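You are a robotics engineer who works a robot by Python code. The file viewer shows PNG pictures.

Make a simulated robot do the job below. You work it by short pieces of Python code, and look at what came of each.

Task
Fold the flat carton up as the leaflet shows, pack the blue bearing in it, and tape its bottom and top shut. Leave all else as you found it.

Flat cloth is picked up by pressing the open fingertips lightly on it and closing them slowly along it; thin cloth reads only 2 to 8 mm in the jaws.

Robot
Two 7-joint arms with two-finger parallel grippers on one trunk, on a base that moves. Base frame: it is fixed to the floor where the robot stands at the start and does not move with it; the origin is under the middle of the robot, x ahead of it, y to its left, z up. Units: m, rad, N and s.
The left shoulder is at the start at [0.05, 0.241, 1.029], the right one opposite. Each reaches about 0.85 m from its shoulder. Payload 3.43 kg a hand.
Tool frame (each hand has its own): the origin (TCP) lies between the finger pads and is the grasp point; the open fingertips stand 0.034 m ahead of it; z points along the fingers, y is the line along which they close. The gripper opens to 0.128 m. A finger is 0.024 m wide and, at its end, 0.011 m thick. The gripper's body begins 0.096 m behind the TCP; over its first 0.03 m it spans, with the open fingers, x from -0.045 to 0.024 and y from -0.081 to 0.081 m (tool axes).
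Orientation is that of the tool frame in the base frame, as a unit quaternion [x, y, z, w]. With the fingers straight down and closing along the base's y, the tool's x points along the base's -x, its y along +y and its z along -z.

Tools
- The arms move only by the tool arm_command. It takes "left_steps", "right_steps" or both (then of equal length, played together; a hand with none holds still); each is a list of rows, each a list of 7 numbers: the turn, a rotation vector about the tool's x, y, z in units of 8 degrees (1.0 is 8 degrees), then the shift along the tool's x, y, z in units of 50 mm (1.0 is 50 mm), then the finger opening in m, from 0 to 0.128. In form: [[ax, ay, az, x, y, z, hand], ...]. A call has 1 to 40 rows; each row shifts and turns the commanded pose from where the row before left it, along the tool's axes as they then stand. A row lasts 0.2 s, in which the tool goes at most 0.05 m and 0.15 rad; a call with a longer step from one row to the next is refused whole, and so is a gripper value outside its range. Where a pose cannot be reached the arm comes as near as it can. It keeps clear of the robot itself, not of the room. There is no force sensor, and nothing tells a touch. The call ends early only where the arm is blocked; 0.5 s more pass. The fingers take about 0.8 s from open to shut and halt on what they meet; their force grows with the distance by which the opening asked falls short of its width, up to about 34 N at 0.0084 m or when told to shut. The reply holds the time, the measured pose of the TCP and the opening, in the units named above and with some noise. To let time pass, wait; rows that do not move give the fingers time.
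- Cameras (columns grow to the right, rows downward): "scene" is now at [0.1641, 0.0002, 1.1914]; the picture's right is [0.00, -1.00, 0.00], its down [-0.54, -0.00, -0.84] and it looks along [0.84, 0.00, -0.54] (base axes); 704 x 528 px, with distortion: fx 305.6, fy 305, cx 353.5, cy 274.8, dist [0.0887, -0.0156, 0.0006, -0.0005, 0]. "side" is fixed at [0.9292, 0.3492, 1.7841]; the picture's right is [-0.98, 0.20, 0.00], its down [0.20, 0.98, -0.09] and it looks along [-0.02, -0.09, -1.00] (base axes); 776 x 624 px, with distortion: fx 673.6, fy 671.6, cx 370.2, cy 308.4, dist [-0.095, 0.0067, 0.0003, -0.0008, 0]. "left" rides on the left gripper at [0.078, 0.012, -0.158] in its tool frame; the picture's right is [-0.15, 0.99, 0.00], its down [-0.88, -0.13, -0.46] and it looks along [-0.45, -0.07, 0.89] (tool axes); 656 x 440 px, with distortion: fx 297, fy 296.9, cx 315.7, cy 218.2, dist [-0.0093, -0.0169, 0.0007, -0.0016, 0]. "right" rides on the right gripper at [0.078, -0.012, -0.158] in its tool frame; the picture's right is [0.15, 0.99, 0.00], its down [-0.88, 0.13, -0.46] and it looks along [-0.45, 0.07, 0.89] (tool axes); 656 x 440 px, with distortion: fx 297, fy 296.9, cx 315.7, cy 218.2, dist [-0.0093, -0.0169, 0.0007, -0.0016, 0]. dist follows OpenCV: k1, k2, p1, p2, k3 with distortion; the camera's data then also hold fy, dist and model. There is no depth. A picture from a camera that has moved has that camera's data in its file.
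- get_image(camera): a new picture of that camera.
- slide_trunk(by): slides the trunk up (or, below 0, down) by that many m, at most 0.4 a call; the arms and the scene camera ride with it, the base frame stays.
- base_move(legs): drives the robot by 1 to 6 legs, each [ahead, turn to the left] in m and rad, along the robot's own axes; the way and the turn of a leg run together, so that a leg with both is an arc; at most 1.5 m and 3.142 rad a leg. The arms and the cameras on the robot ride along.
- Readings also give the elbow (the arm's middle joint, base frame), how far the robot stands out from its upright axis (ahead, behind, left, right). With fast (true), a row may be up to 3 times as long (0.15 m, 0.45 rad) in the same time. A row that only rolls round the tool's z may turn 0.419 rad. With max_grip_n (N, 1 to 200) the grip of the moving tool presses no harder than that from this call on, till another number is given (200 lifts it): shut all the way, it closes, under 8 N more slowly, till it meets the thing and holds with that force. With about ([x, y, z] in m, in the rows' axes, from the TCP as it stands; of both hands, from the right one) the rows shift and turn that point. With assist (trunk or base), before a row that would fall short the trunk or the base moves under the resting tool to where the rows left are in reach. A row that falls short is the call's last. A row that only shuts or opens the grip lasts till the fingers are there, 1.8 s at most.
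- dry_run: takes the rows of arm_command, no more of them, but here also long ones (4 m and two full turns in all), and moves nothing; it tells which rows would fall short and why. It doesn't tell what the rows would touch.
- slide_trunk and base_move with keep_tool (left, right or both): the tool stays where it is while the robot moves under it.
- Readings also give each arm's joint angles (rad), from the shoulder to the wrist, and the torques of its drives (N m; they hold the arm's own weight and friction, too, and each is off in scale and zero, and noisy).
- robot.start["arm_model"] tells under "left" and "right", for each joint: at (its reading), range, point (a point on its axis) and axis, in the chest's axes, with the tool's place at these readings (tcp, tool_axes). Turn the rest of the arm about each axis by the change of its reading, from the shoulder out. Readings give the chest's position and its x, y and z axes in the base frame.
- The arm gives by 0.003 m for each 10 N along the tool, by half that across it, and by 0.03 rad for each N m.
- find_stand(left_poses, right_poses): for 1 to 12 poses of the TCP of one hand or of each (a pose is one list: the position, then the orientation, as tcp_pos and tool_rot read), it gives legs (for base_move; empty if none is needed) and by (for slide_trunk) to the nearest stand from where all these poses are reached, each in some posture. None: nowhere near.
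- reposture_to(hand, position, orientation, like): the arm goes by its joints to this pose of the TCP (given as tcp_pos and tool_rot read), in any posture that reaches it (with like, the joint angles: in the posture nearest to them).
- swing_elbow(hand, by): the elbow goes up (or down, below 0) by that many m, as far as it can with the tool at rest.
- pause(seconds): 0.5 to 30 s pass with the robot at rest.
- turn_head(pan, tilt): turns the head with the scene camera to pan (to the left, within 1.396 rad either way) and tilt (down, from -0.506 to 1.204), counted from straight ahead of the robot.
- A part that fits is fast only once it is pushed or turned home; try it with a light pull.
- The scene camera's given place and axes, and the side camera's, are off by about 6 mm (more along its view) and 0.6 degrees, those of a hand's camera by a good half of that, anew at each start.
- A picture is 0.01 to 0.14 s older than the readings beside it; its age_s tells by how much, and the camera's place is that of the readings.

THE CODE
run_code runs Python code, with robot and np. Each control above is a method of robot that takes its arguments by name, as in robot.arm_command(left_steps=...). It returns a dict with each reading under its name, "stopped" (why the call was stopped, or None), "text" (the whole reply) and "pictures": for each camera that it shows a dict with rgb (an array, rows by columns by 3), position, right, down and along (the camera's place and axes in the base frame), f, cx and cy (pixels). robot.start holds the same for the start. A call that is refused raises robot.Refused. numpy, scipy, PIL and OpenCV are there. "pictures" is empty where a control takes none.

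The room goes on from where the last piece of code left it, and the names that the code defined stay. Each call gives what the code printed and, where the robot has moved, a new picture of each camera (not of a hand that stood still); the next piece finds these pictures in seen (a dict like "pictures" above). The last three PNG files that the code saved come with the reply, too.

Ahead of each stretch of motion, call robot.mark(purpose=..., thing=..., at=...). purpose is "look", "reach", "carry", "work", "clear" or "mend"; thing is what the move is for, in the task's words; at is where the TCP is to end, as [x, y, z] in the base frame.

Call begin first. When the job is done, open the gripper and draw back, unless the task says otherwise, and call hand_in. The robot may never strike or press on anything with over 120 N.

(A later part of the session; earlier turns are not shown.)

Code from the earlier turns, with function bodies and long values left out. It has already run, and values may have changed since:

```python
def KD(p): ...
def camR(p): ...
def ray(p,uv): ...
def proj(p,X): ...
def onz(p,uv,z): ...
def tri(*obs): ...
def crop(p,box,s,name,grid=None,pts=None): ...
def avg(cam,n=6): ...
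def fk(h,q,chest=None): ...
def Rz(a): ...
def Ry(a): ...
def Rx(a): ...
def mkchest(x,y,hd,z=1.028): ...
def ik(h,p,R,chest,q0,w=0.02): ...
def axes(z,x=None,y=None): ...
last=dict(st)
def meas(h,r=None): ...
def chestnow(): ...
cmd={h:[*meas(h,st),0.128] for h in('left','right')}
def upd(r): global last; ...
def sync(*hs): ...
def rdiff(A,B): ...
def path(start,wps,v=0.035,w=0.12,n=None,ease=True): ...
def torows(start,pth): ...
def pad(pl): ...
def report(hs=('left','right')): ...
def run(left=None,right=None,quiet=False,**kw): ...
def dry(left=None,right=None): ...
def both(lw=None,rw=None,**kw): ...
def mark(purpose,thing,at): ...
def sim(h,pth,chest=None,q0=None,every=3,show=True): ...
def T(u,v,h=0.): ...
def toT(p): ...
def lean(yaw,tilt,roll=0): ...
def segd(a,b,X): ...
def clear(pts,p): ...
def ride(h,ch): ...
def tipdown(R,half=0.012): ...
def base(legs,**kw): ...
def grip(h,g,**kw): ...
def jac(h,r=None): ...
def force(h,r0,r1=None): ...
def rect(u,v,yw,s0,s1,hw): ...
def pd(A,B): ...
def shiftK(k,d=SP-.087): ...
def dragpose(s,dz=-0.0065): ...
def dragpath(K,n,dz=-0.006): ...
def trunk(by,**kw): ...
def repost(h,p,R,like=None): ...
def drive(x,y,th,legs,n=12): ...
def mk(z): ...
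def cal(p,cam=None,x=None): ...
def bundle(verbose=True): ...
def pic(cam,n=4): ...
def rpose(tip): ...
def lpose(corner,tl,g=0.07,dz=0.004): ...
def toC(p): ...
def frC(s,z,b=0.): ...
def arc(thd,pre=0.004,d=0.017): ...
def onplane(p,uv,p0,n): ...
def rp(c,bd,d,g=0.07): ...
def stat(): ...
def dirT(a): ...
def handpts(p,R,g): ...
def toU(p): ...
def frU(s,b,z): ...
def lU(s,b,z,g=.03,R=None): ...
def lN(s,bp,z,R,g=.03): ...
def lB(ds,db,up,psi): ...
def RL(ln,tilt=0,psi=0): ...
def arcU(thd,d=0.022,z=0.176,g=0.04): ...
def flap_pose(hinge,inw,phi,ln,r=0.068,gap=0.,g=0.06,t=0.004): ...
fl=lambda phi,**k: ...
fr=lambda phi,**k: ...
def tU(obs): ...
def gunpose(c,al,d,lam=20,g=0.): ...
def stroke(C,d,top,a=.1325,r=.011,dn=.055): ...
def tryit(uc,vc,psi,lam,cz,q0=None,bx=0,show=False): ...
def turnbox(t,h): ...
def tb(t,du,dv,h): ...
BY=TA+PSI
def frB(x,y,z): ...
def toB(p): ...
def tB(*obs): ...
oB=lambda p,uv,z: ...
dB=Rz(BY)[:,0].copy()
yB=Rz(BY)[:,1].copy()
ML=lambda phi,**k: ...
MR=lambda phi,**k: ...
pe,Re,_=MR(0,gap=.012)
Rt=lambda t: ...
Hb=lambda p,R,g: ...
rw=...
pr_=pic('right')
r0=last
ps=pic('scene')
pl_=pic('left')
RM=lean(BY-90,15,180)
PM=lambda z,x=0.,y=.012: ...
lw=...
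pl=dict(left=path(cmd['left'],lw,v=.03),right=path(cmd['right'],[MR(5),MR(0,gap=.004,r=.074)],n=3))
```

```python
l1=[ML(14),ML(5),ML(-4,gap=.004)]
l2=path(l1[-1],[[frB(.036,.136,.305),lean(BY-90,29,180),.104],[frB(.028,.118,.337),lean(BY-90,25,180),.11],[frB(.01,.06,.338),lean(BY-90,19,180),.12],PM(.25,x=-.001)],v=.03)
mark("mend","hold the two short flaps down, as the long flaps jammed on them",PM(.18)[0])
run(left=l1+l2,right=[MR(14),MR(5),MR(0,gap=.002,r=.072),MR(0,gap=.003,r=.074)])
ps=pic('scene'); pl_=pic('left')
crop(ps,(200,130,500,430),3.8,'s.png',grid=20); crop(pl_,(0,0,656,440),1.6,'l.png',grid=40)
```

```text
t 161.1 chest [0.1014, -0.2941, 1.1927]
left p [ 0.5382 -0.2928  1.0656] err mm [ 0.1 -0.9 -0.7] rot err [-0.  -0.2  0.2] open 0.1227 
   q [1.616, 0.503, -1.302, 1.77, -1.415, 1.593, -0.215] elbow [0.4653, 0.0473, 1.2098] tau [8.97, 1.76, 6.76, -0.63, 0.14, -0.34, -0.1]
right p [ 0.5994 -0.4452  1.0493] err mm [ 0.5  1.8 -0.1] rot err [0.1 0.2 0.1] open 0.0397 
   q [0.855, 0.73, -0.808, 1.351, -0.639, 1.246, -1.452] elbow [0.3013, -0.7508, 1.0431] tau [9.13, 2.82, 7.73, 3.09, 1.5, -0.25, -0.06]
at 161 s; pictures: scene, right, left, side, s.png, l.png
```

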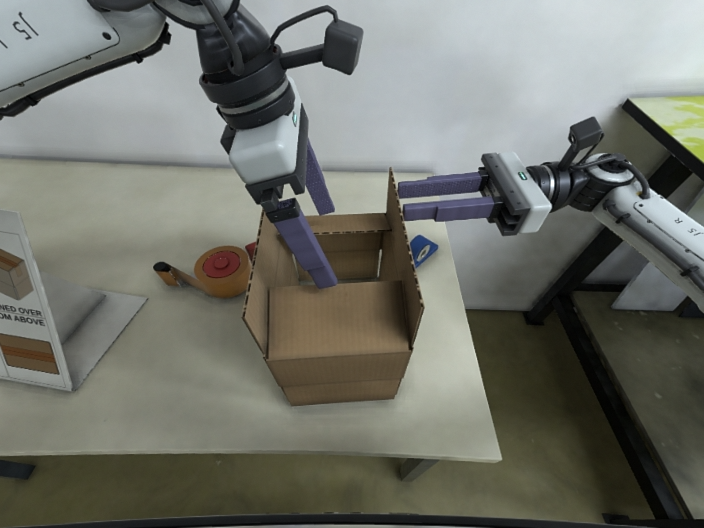

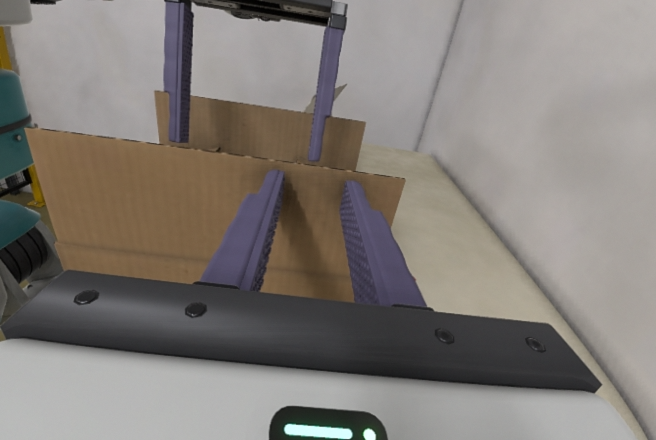

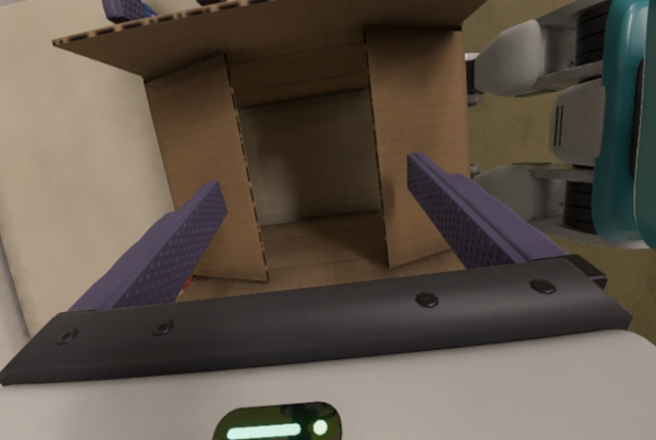

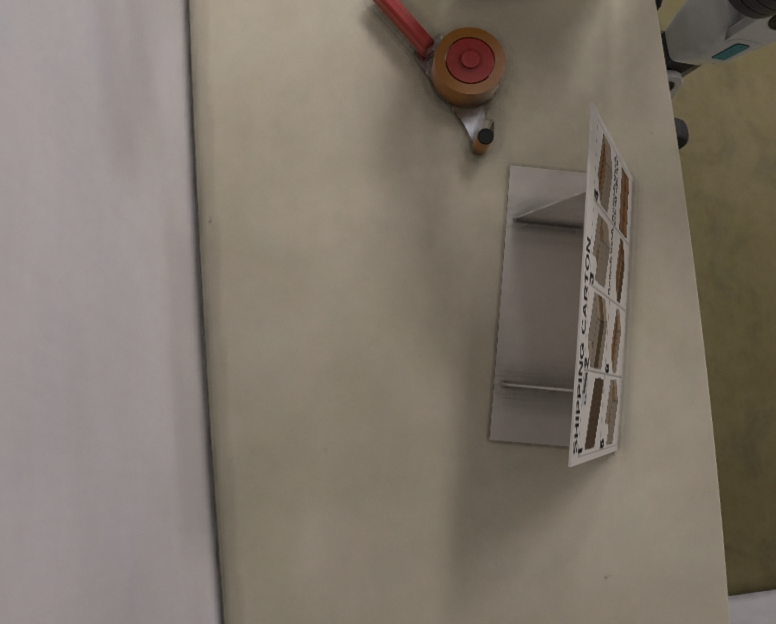

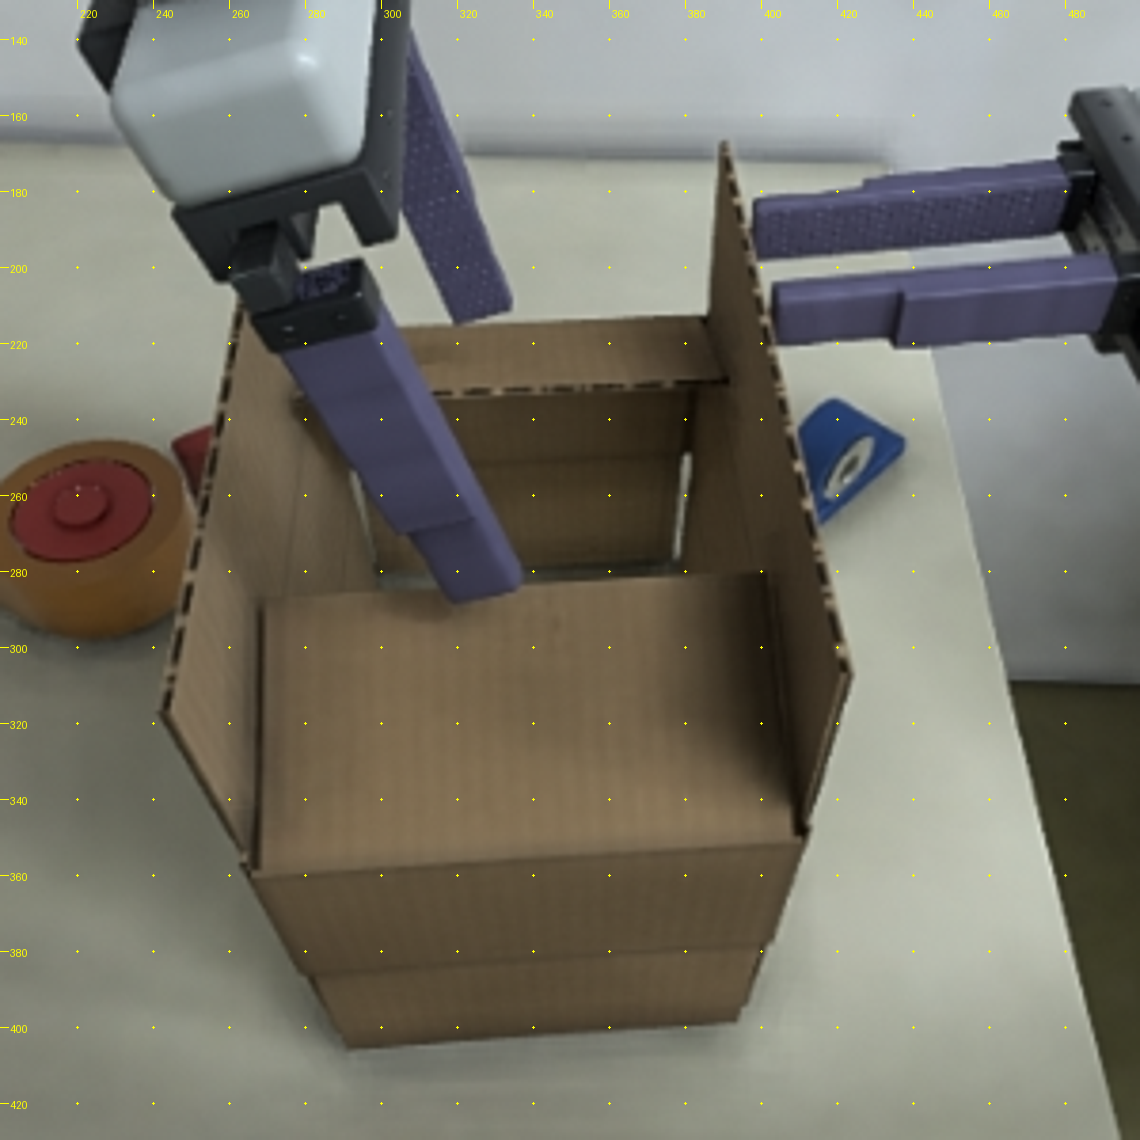

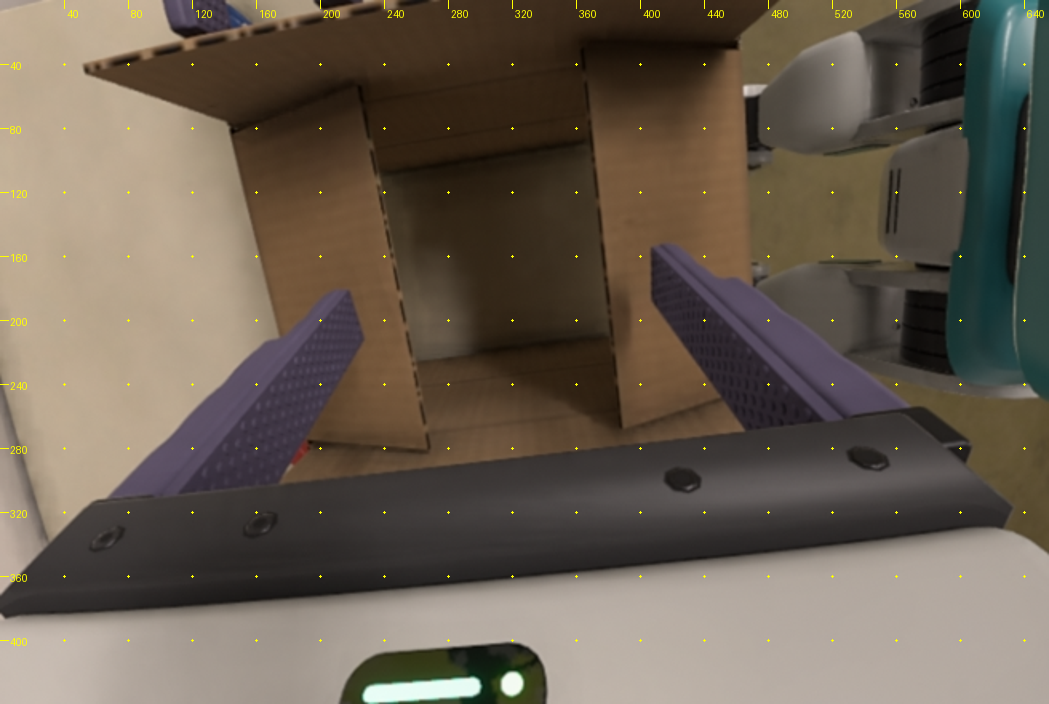

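```python
r0=last
lp=path(cmd['left'],[PM(.176,x=-.001)],v=.022)
rp_=[cmd['right']]*len(lp)+[MR(2,r=.073),MR(9,r=.070),MR(18,r=.067),MR(26,r=.065),MR(31,r=.064)]
mark("work","fold the right long bottom flap in over the held short flaps",MR(90)[0])
run(left=lp,right=rp_)
print(Rz(-BY)@force('left',r0),Rz(-BY)@force('right',r0))
ps=pic('scene'); pl_=pic('left')
crop(ps,(200,130,500,430),3.8,'s.png',grid=20); crop(pl_,(0,0,656,440),1.6,'l.png',grid=40)
```

```text
t 163.5 chest [0.1007, -0.2942, 1.1923]
left p [ 0.5385 -0.2917  0.9928] err mm [0.4 0.2 0.5] rot err [0.5 0.  0.2] open 0.1227 
   q [1.491, 0.532, -1.379, 1.817, -1.545, 1.485, -0.23] elbow [0.4616, 0.0556, 1.1716] tau [8.01, -0.94, 6.08, -0.18, 0.25, -1.01, -0.02]
right p [ 0.5991 -0.4161  1.0387] err mm [-0.9 -1.4  3.5] rot err [0.6 0.3 0.1] open 0.0397 
   q [0.838, 0.679, -0.827, 1.363, -0.665, 1.192, -1.457] elbow [0.3069, -0.7387, 1.0318] tau [7.79, 0.13, 3.35, 3.38, -0.72, -0.27, -0.16]
[0.1325 4.5987 3.3802] [-1.562  -8.5285  8.1155]
at 164 s; pictures: scene, right, left, side, s.png, l.png
```

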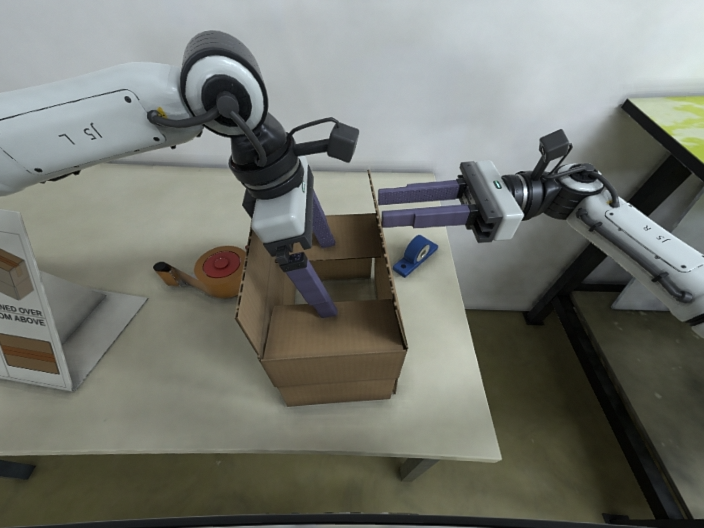

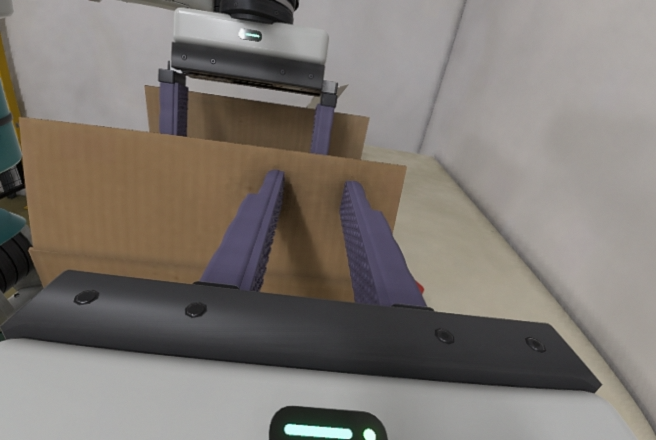

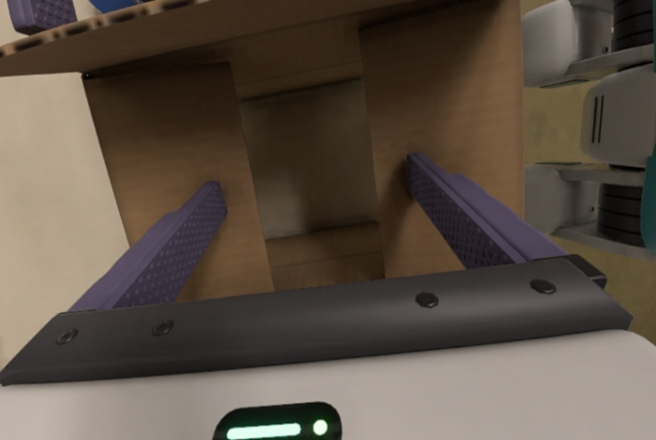

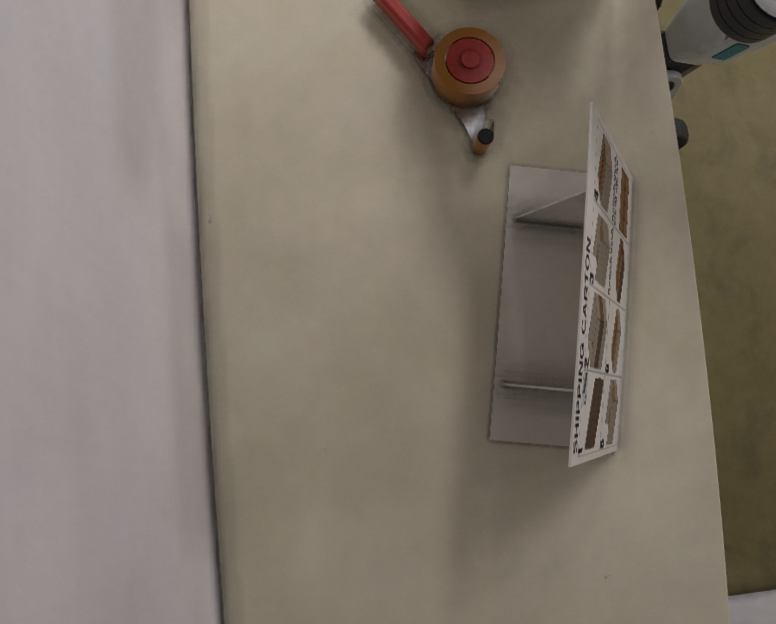

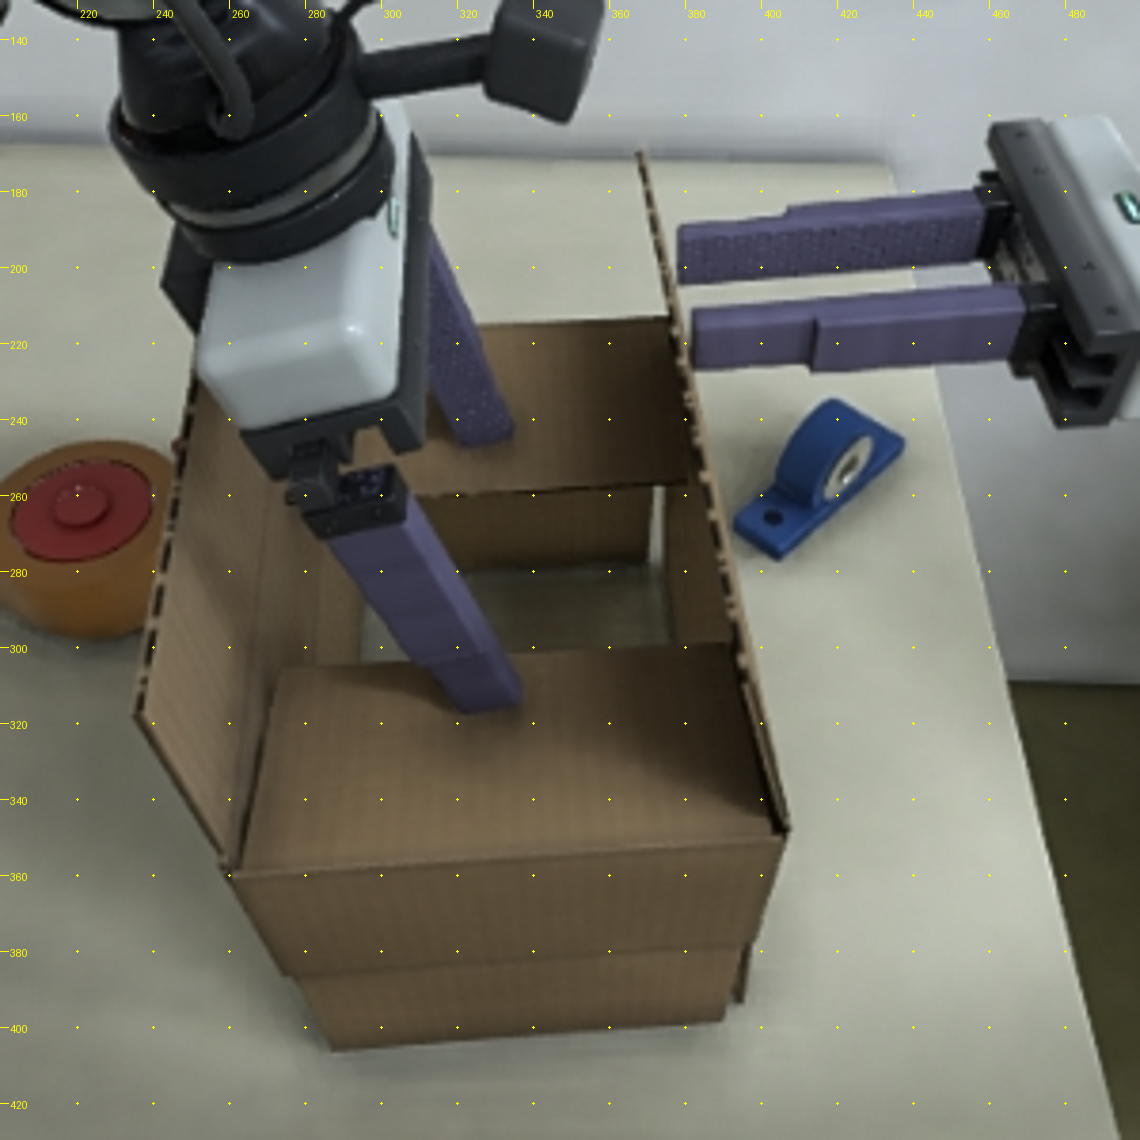

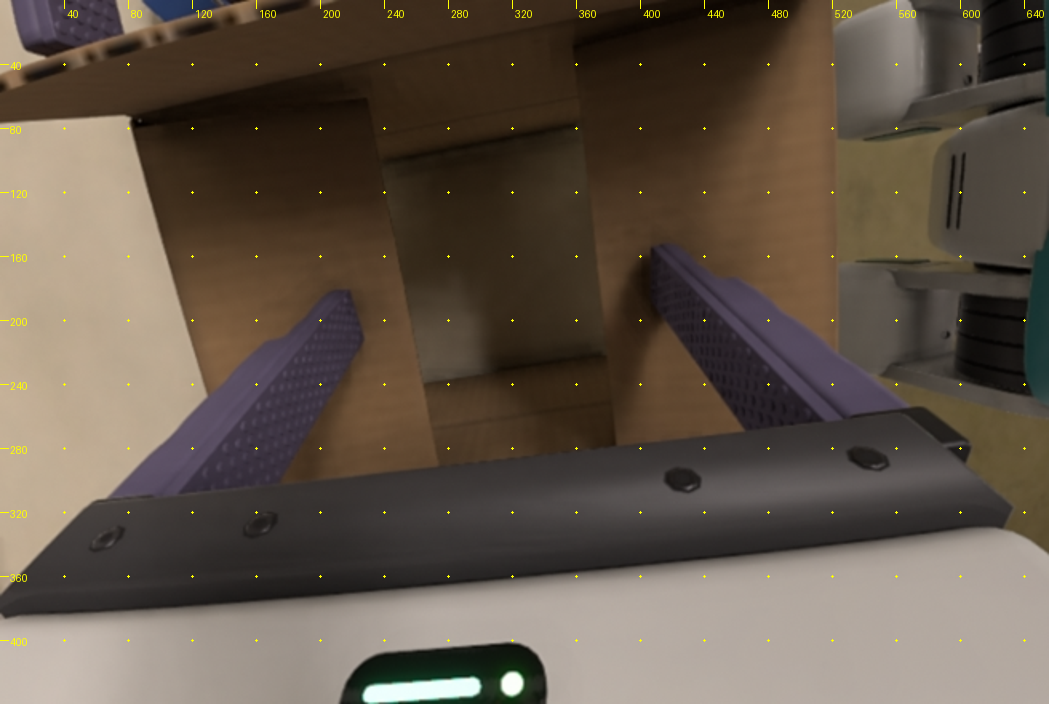

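```python
print('wall top',oB(ps,(258,356),.194),oB(ps,(407,347.5),.194))
print('bottom',oB(ps,(287,406),.003),oB(ps,(390,398),.003),oB(ps,(394.5,393),.0))
pr_=pic('right')
print('A far top',tB((ps,(368,169.5)),(pr_,(405.5,166))))
print('A near top',onplane(pr_,(20,118),frB(-.129,0,0),dB) is not None and np.round(toB(onplane(pr_,(20,118),frB(-.129,0,0),dB)),4))
p,R=meas('right')[:2]; print('finger corner',toB(p+R[:,2]*.034-R[:,0]*.012))
crop(pr_,(0,60,460,320),2.6,'r.png',grid=20)
```

```text
wall top [-0.1322  0.1003  0.194 ] [-0.1319 -0.082   0.194 ]
bottom [-0.1364  0.0958  0.003 ] [-0.134  -0.0785  0.003 ] [-0.1253 -0.0878  0.    ]
A far top (array([ 0.1277, -0.0523,  0.2784]), [0.0009, 0.0009])
A near top [-0.129  -0.0611  0.279 ]
finger corner [ 0.0641 -0.0672  0.2438]
at 164 s; pictures: r.png
```

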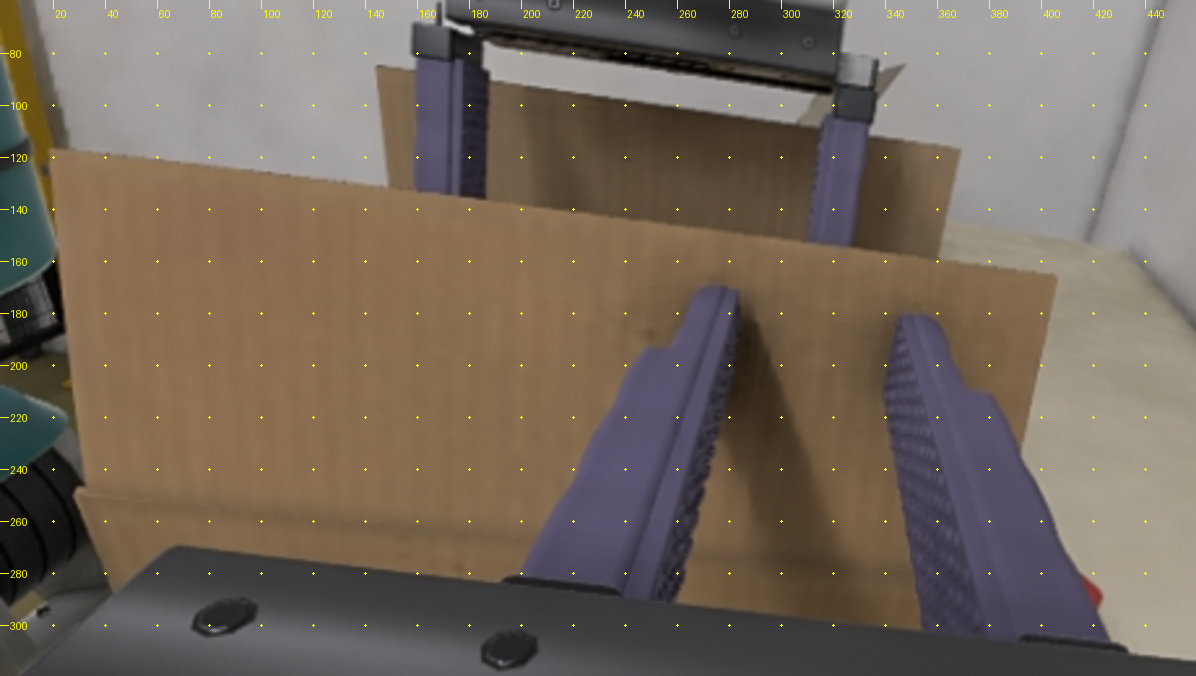

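```python
RH=lean(BY+90,87,180)
def CR(phi,r,hy,x=.065,dz=0.,g=.04):
    "right fingers' lower tip corner on the outside of the right long flap"
    ph=np.radians(phi); c=frB(x,hy+r*np.sin(ph)-.004*np.cos(ph),.192+r*np.cos(ph)+.004*np.sin(ph)+dz)
    return [c+RH[:,0]*.012-RH[:,2]*.034,RH,g]
print(toB(cmd['right'][0]),toB(CR(20,.051,-.078)[0]))
rp_=[CR(26,.051,-.078),CR(35,.051,-.079),CR(46,.051,-.081),CR(56,.052,-.083),CR(62,.052,-.084),CR(66,.053,-.084),CR(70,.053,-.084),CR(75,.054,-.084),CR(82,.054,-.084),CR(88,.054,-.084),CR(90,.054,-.084,dz=-.002)]
up=path(cmd['left'],[PM(.25,y=.032),[frB(.005,.06,.337),lean(BY-90,19,180),.115],[frB(.015,.122,.335),lean(BY-90,26,180),.1]],v=.028)
lp=[cmd['left']]*4+up
print(len(lp),len(rp_))
for p,R,g in lp:
    H=Hb(p,R,g); m=(H[:,2]<.292); print(np.round(toB(p),3),np.round(H[m,1].min(),3) if m.any() else None,np.round(H[m,1].max(),3) if m.any() else None)
```

```text
[ 0.065  -0.0992  0.2537] [ 0.065  -0.0976  0.2551]
13 11
[-0.001  0.021  0.211] 0.0 0.09
[-0.001  0.021  0.211] 0.0 0.09
[-0.001  0.021  0.211] 0.0 0.09
[-0.001  0.021  0.211] 0.0 0.09
[-0.001  0.023  0.22 ] 0.002 0.053
[-0.001  0.029  0.242] 0.008 0.052
[-0.     0.036  0.267] 0.015 0.052
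[0.    0.044 0.293] 0.022 0.052
[0.003 0.051 0.324] 0.052 0.052
[0.006 0.063 0.337] None None
[0.009 0.084 0.337] None None
[0.013 0.11  0.336] None None
[0.015 0.122 0.335] None None
at 164 s; pictures: none, as the robot has not moved
```

```python
up=path(cmd['left'],[PM(.25,y=.032),[frB(.005,.06,.337),lean(BY-90,19,180),.115],[frB(.018,.122,.337),lean(BY-90,26,180),.1],[frB(.025,.143,.305),lean(BY-90,30,180),.1]],v=.028)
run(left=[cmd['left']]*4+up,right=rp_)
print(Rz(-BY)@force('right',r0))
p,R=meas('right')[:2]; print('finger corner',toB(p+R[:,2]*.034-R[:,0]*.012))
ps=pic('scene'); pl_=pic('left'); pr_=pic('right')
crop(ps,(200,130,500,430),3.8,'s.png',grid=20); crop(pl_,(0,0,656,440),1.6,'l.png',grid=40); crop(pr_,(0,0,656,440),1.6,'r.png',grid=40)
```

```text
t 166.7 chest [0.1008, -0.2936, 1.198]
left p [ 0.5676 -0.1716  1.0861] err mm [-0.6 -0.4 -0.4] rot err [ 0.1 -0.1 -0. ] open 0.0996 
   q [1.438, 0.935, -1.096, 1.806, -1.253, 1.522, -0.609] elbow [0.3958, 0.1639, 1.1802] tau [8.36, 1.51, 6.35, -0.46, 0.39, -0.37, -0.05]
right p [ 0.6019 -0.3772  0.9886] err mm [ 0.7  1.6 -0.7] rot err [-0.1  0.2  0.1] open 0.0397 
   q [0.778, 0.578, -0.866, 1.299, -0.719, 1.145, -1.552] elbow [0.3096, -0.7128, 1.0149] tau [9.68, 1.8, 7.14, 4.17, 1.44, -0.16, -0.06]
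[ 0.38   -2.4163 -0.2031]
finger corner [ 0.0656 -0.0284  0.1933]
at 167 s; pictures: scene, right, left, side, s.png, l.png, r.png
```

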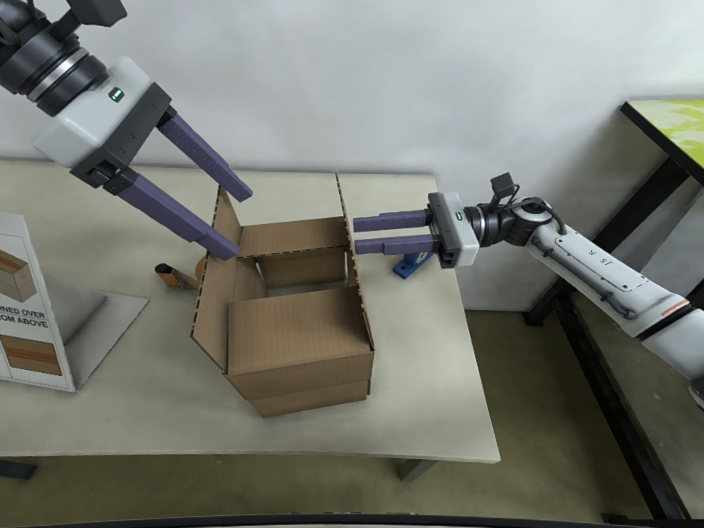

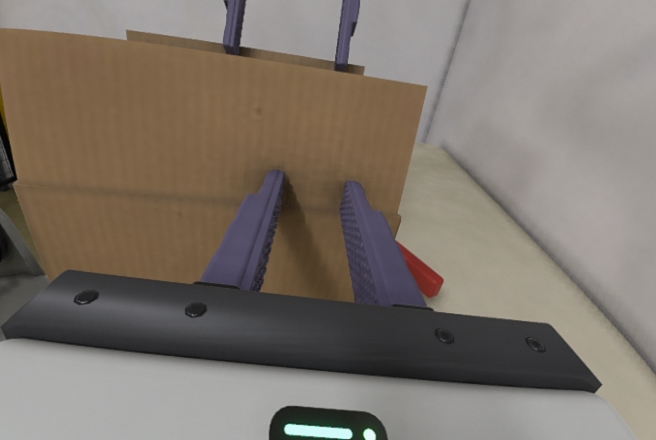

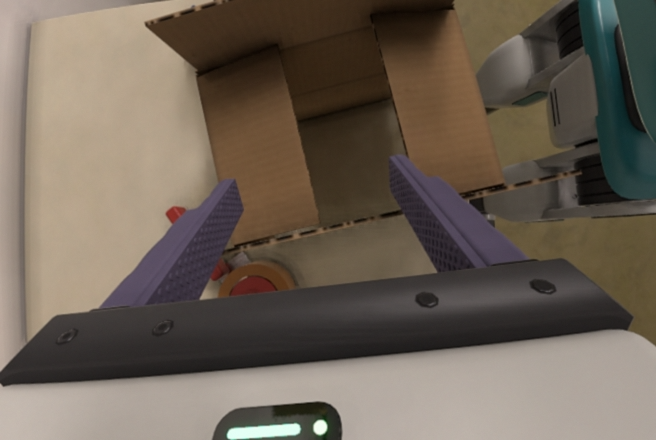

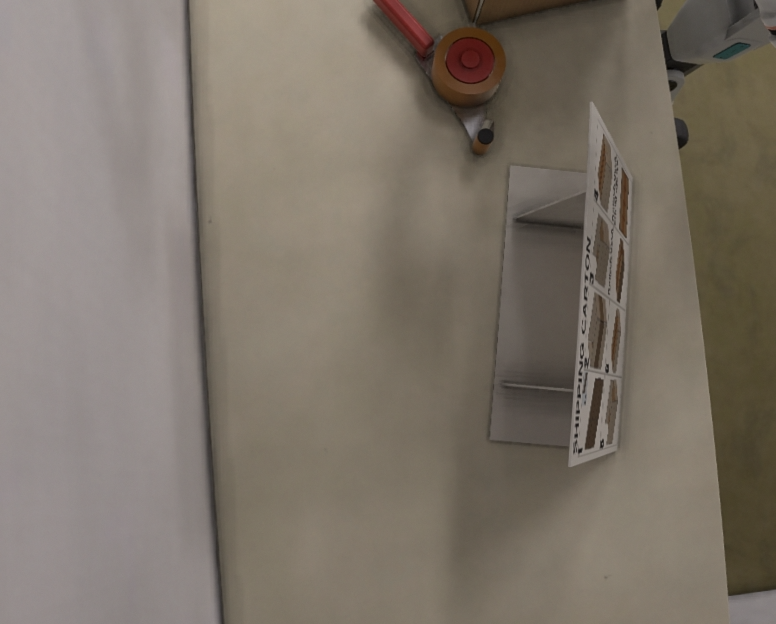

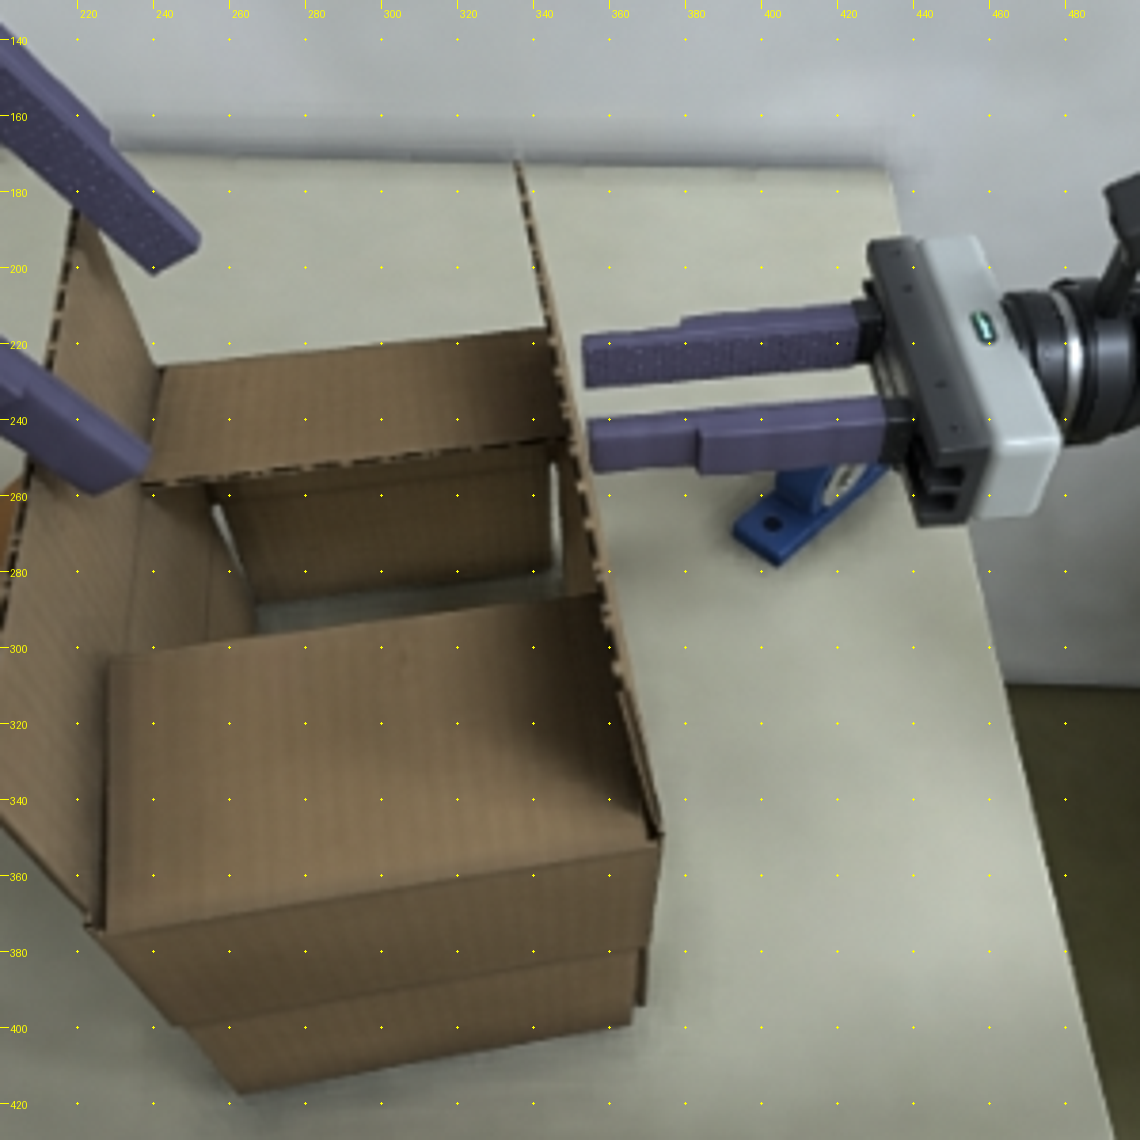

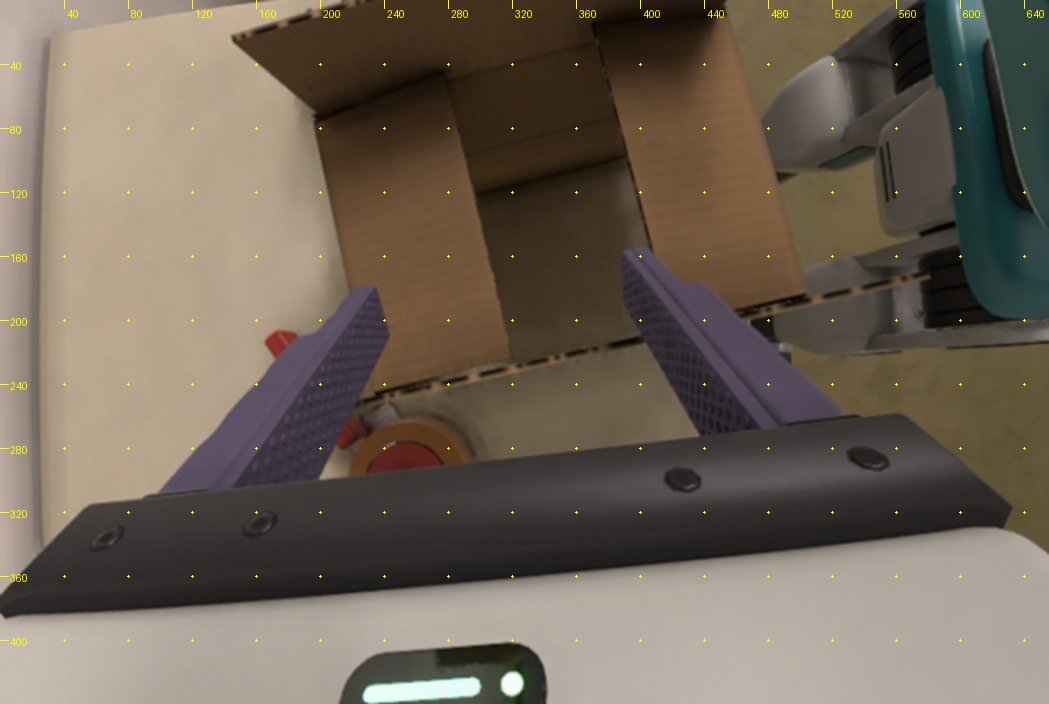

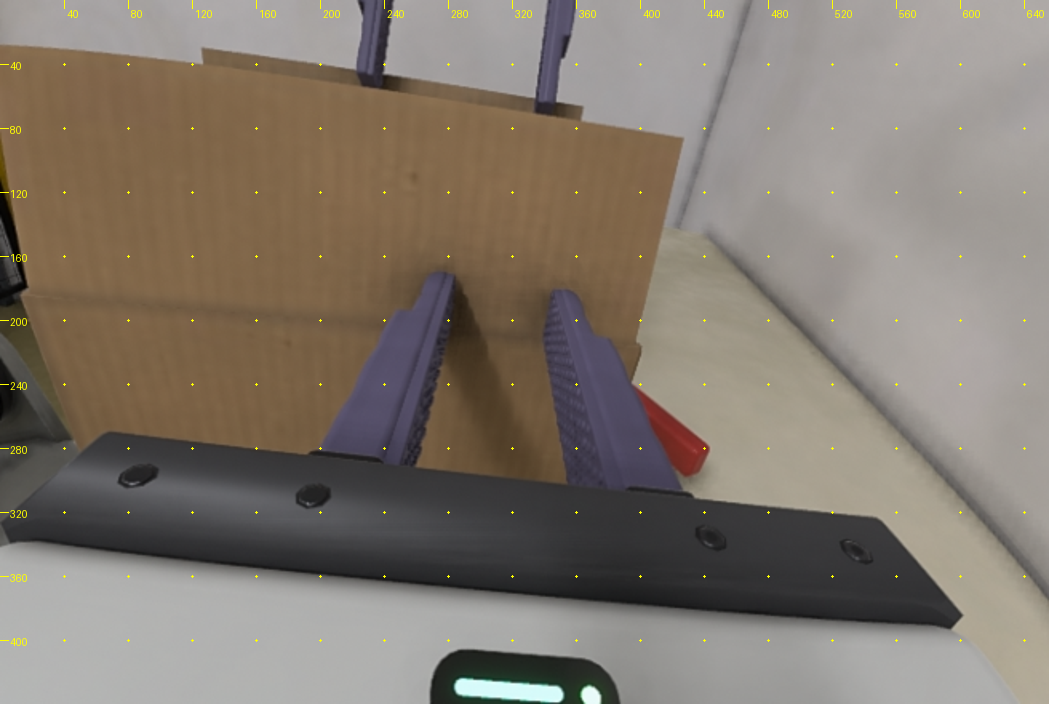

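```python
print('near wall top L,R',oB(ps,(222,372),.194),oB(ps,(374,349),.194))
print('bottom',oB(ps,(263,417.5),.003),oB(ps,(365.5,399),.003),oB(ps,(368.5,394),.0))
print('far top L,R',oB(ps,(242,226),.192),oB(ps,(343,215.5),.192))
print('A far top',tB((ps,(335.8,172)),(pr_,(427,86)),(pl_,(146,24))))
print('A far hinge',tB((pr_,(399,214)),(pl_,(197,74))))
print('A near top',oB(ps,(363,311),.281))
print('B near top',tB((ps,(191,336)),(pl_,(581,172)),(pr_,(126,30))))
print('B far top',oB(pr_,(364,66.5),.283), oB(pl_,(226,251),.283))
print('minor tips',tB((ps,(348,244.5)),(pl_,(277,44))),tB((ps,(356,286)),(pl_,(371,17))))
crop(ps,(170,150,420,430),4.4,'s.png',grid=20)
```

```text
near wall top L,R [-0.1461  0.1409  0.194 ] [-0.1287 -0.0413  0.194 ]
bottom [-0.1493  0.1345  0.003 ] [-0.1313 -0.0367  0.003 ] [-0.1225 -0.0428  0.    ]
far top L,R [0.1102 0.1617 0.192 ] [ 0.1298 -0.0113  0.192 ]
A far top (array([ 0.1293, -0.0047,  0.2821]), [0.0033, 0.0021, 0.0023])
A far hinge (array([ 0.1343, -0.0181,  0.1931]), [0.0008, 0.0008])
A near top [-0.1258 -0.0252  0.281 ]
B near top (array([-0.1431,  0.1423,  0.2822]), [0.0011, 0.0007, 0.0015])
B far top [0.1109 0.1518 0.283 ] [0.0896 0.1613 0.283 ]
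minor tips (array([ 0.0444, -0.0188,  0.2096]), [0.0036, 0.0036]) (array([-0.043 , -0.0255,  0.2157]), [0.0025, 0.0025])
at 167 s; pictures: s.png
```

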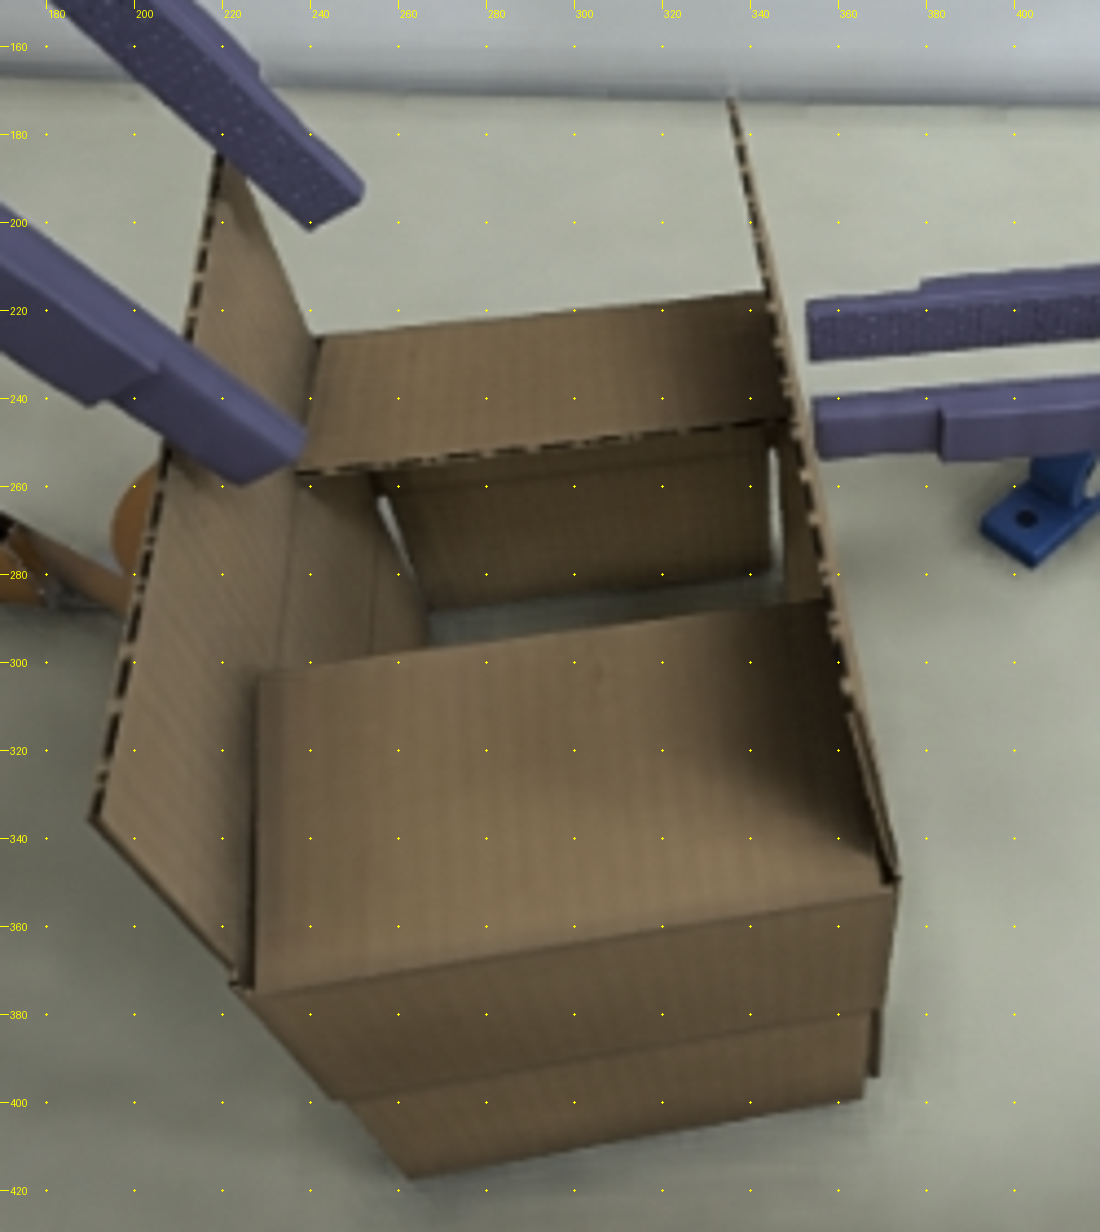

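```python
RL30=lean(BY-90,30,180)
def wallposes(cx,cy,yw,dz=0.,sq=.002,gapL=0.):
    "both hands on the long walls of a carton at (cx,cy), turned yw"
    Q=Rz(yw); c=frB(cx,cy,0); f=lambda x,y,z: c+Rz(BY+yw)@np.array([x,y,z+dz])
    Rl_=Q@RL30; Rr_=Q@RH
    return [f(.04,.092-sq+gapL,.185)-Rl_[:,0]*.012-Rl_[:,2]*.034,Rl_,.1],[f(.068,-.092+sq,.176)+Rr_[:,0]*.012-Rr_[:,2]*.034,Rr_,.04]
l0,r0_=wallposes(-.007,.062,4.,sq=0,gapL=.012); r0_[0]=r0_[0]-yB*.002
lw=[[frB(.025,.152,.335),None,None],[frB(.024,.195,.335),None,None],[frB(.024,.205,.29),None,None],l0]
pl=both(lw,[[cmd['right'][0]-yB*.004,None,None],r0_],v=.03)
for p,R,g in pl['left']:
    H=Hb(p,R,g); m=(H[:,2]<.288); print(np.round(toB(p),3),np.round(H[m,1].min(),3) if m.any() else None,np.round(H[m,1].max(),3) if m.any() else None)
print(toB(r0_[0]),toB(cmd['right'][0]))
sl_=[wallposes(-.007,.062,4.,sq=0,gapL=.003),wallposes(-.007,.062,4.,sq=.0025),wallposes(-.007,.059,3.8,.004,.0025),wallposes(-.006,.048,3,.006,.0025),wallposes(-.004,.031,2,.006,.0025),wallposes(-.002,.014,1,.006,.0025),wallposes(0,.003,.2,.004,.0025),wallposes(0,0,0,0,.0025)]
o=sim('left',pl['left']+[x[0] for x in sl_],every=5); print([clear(x[1],x[1][6]) for x in o][::3])
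```

```text
[0.025 0.144 0.318] 0.136 0.136
[0.025 0.153 0.335] None None
[0.024 0.183 0.335] None None
[0.024 0.199 0.329] None None
[0.024 0.205 0.296] 0.176 0.21
[0.024 0.205 0.268] 0.175 0.224
[0.024 0.203 0.241] 0.171 0.237
[0.024 0.199 0.218] 0.166 0.29
[0.024 0.196 0.208] 0.163 0.288
[ 0.0696 -0.0603  0.1898] [ 0.065  -0.0633  0.2078]
0 [ 1.46  0.93 -1.09  1.79 -1.24  1.55 -0.6 ] err 0.000 0.00 elbow [0.39 0.16 1.19] wrist [ 0.57 -0.05  1.3 ]
5 [ 1.34  1.1  -1.09  1.81 -1.24  1.48 -0.78] err 0.000 0.00 elbow [0.35 0.2  1.17] wrist [0.57 0.01 1.25]
10 [ 1.23  1.09 -1.16  1.87 -1.35  1.32 -0.72] err 0.000 0.00 elbow [0.35 0.19 1.15] wrist [ 0.57 -0.01  1.19]
15 [ 1.28  0.89 -1.19  1.79 -1.4   1.34 -0.66] err 0.000 0.00 elbow [0.4  0.15 1.15] wrist [ 0.59 -0.08  1.2 ]
16 [ 1.28  0.88 -1.19  1.79 -1.41  1.33 -0.66] err 0.000 0.00 elbow [0.4  0.15 1.14] wrist [ 0.59 -0.08  1.19]
[np.float64(0.242), np.float64(0.253), np.float64(0.184), np.float64(0.175), np.float64(0.188), np.float64(0.187)]
at 167 s; pictures: none, as the robot has not moved
```

```python
mark("mend","carton, slid back to its working place",sl_[-1][1][0])
run(left=pl['left']+[x[0] for x in sl_],right=pl['right']+[x[1] for x in sl_])
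ps=pic('scene'); pl_=pic('left'); pr_=pic('right')
crop(ps,(200,130,500,430),3.8,'s.png',grid=20); crop(pl_,(0,0,656,440),1.6,'l.png',grid=40); crop(pr_,(0,0,656,440),1.6,'r.png',grid=40)
```

```text
t 170.6 chest [0.1014, -0.2939, 1.1871]
left p [ 0.5832 -0.1915  0.9889] err mm [ 0.9  6.3 -1. ] rot err [ 0.9 -0.1  0.6] open 0.0996 
   q [1.299, 0.89, -1.19, 1.791, -1.398, 1.358, -0.649] elbow [0.3974, 0.1459, 1.1392] tau [8.16, -3.19, 7.79, 2.24, 2.4, -2.38, -0.08]
right p [ 0.6048 -0.4405  0.9712] err mm [ 2.7 -2.2 -0.1] rot err [-0.1  0.2  0.1] open 0.0396 
   q [0.777, 0.642, -0.819, 1.189, -0.677, 1.304, -1.613] elbow [0.3013, -0.7304, 1.0124] tau [8.66, -1.82, 4.97, 6.18, 1.36, -0.27, -0.04]
at 171 s; pictures: scene, right, left, side, s.png, l.png, r.png
```

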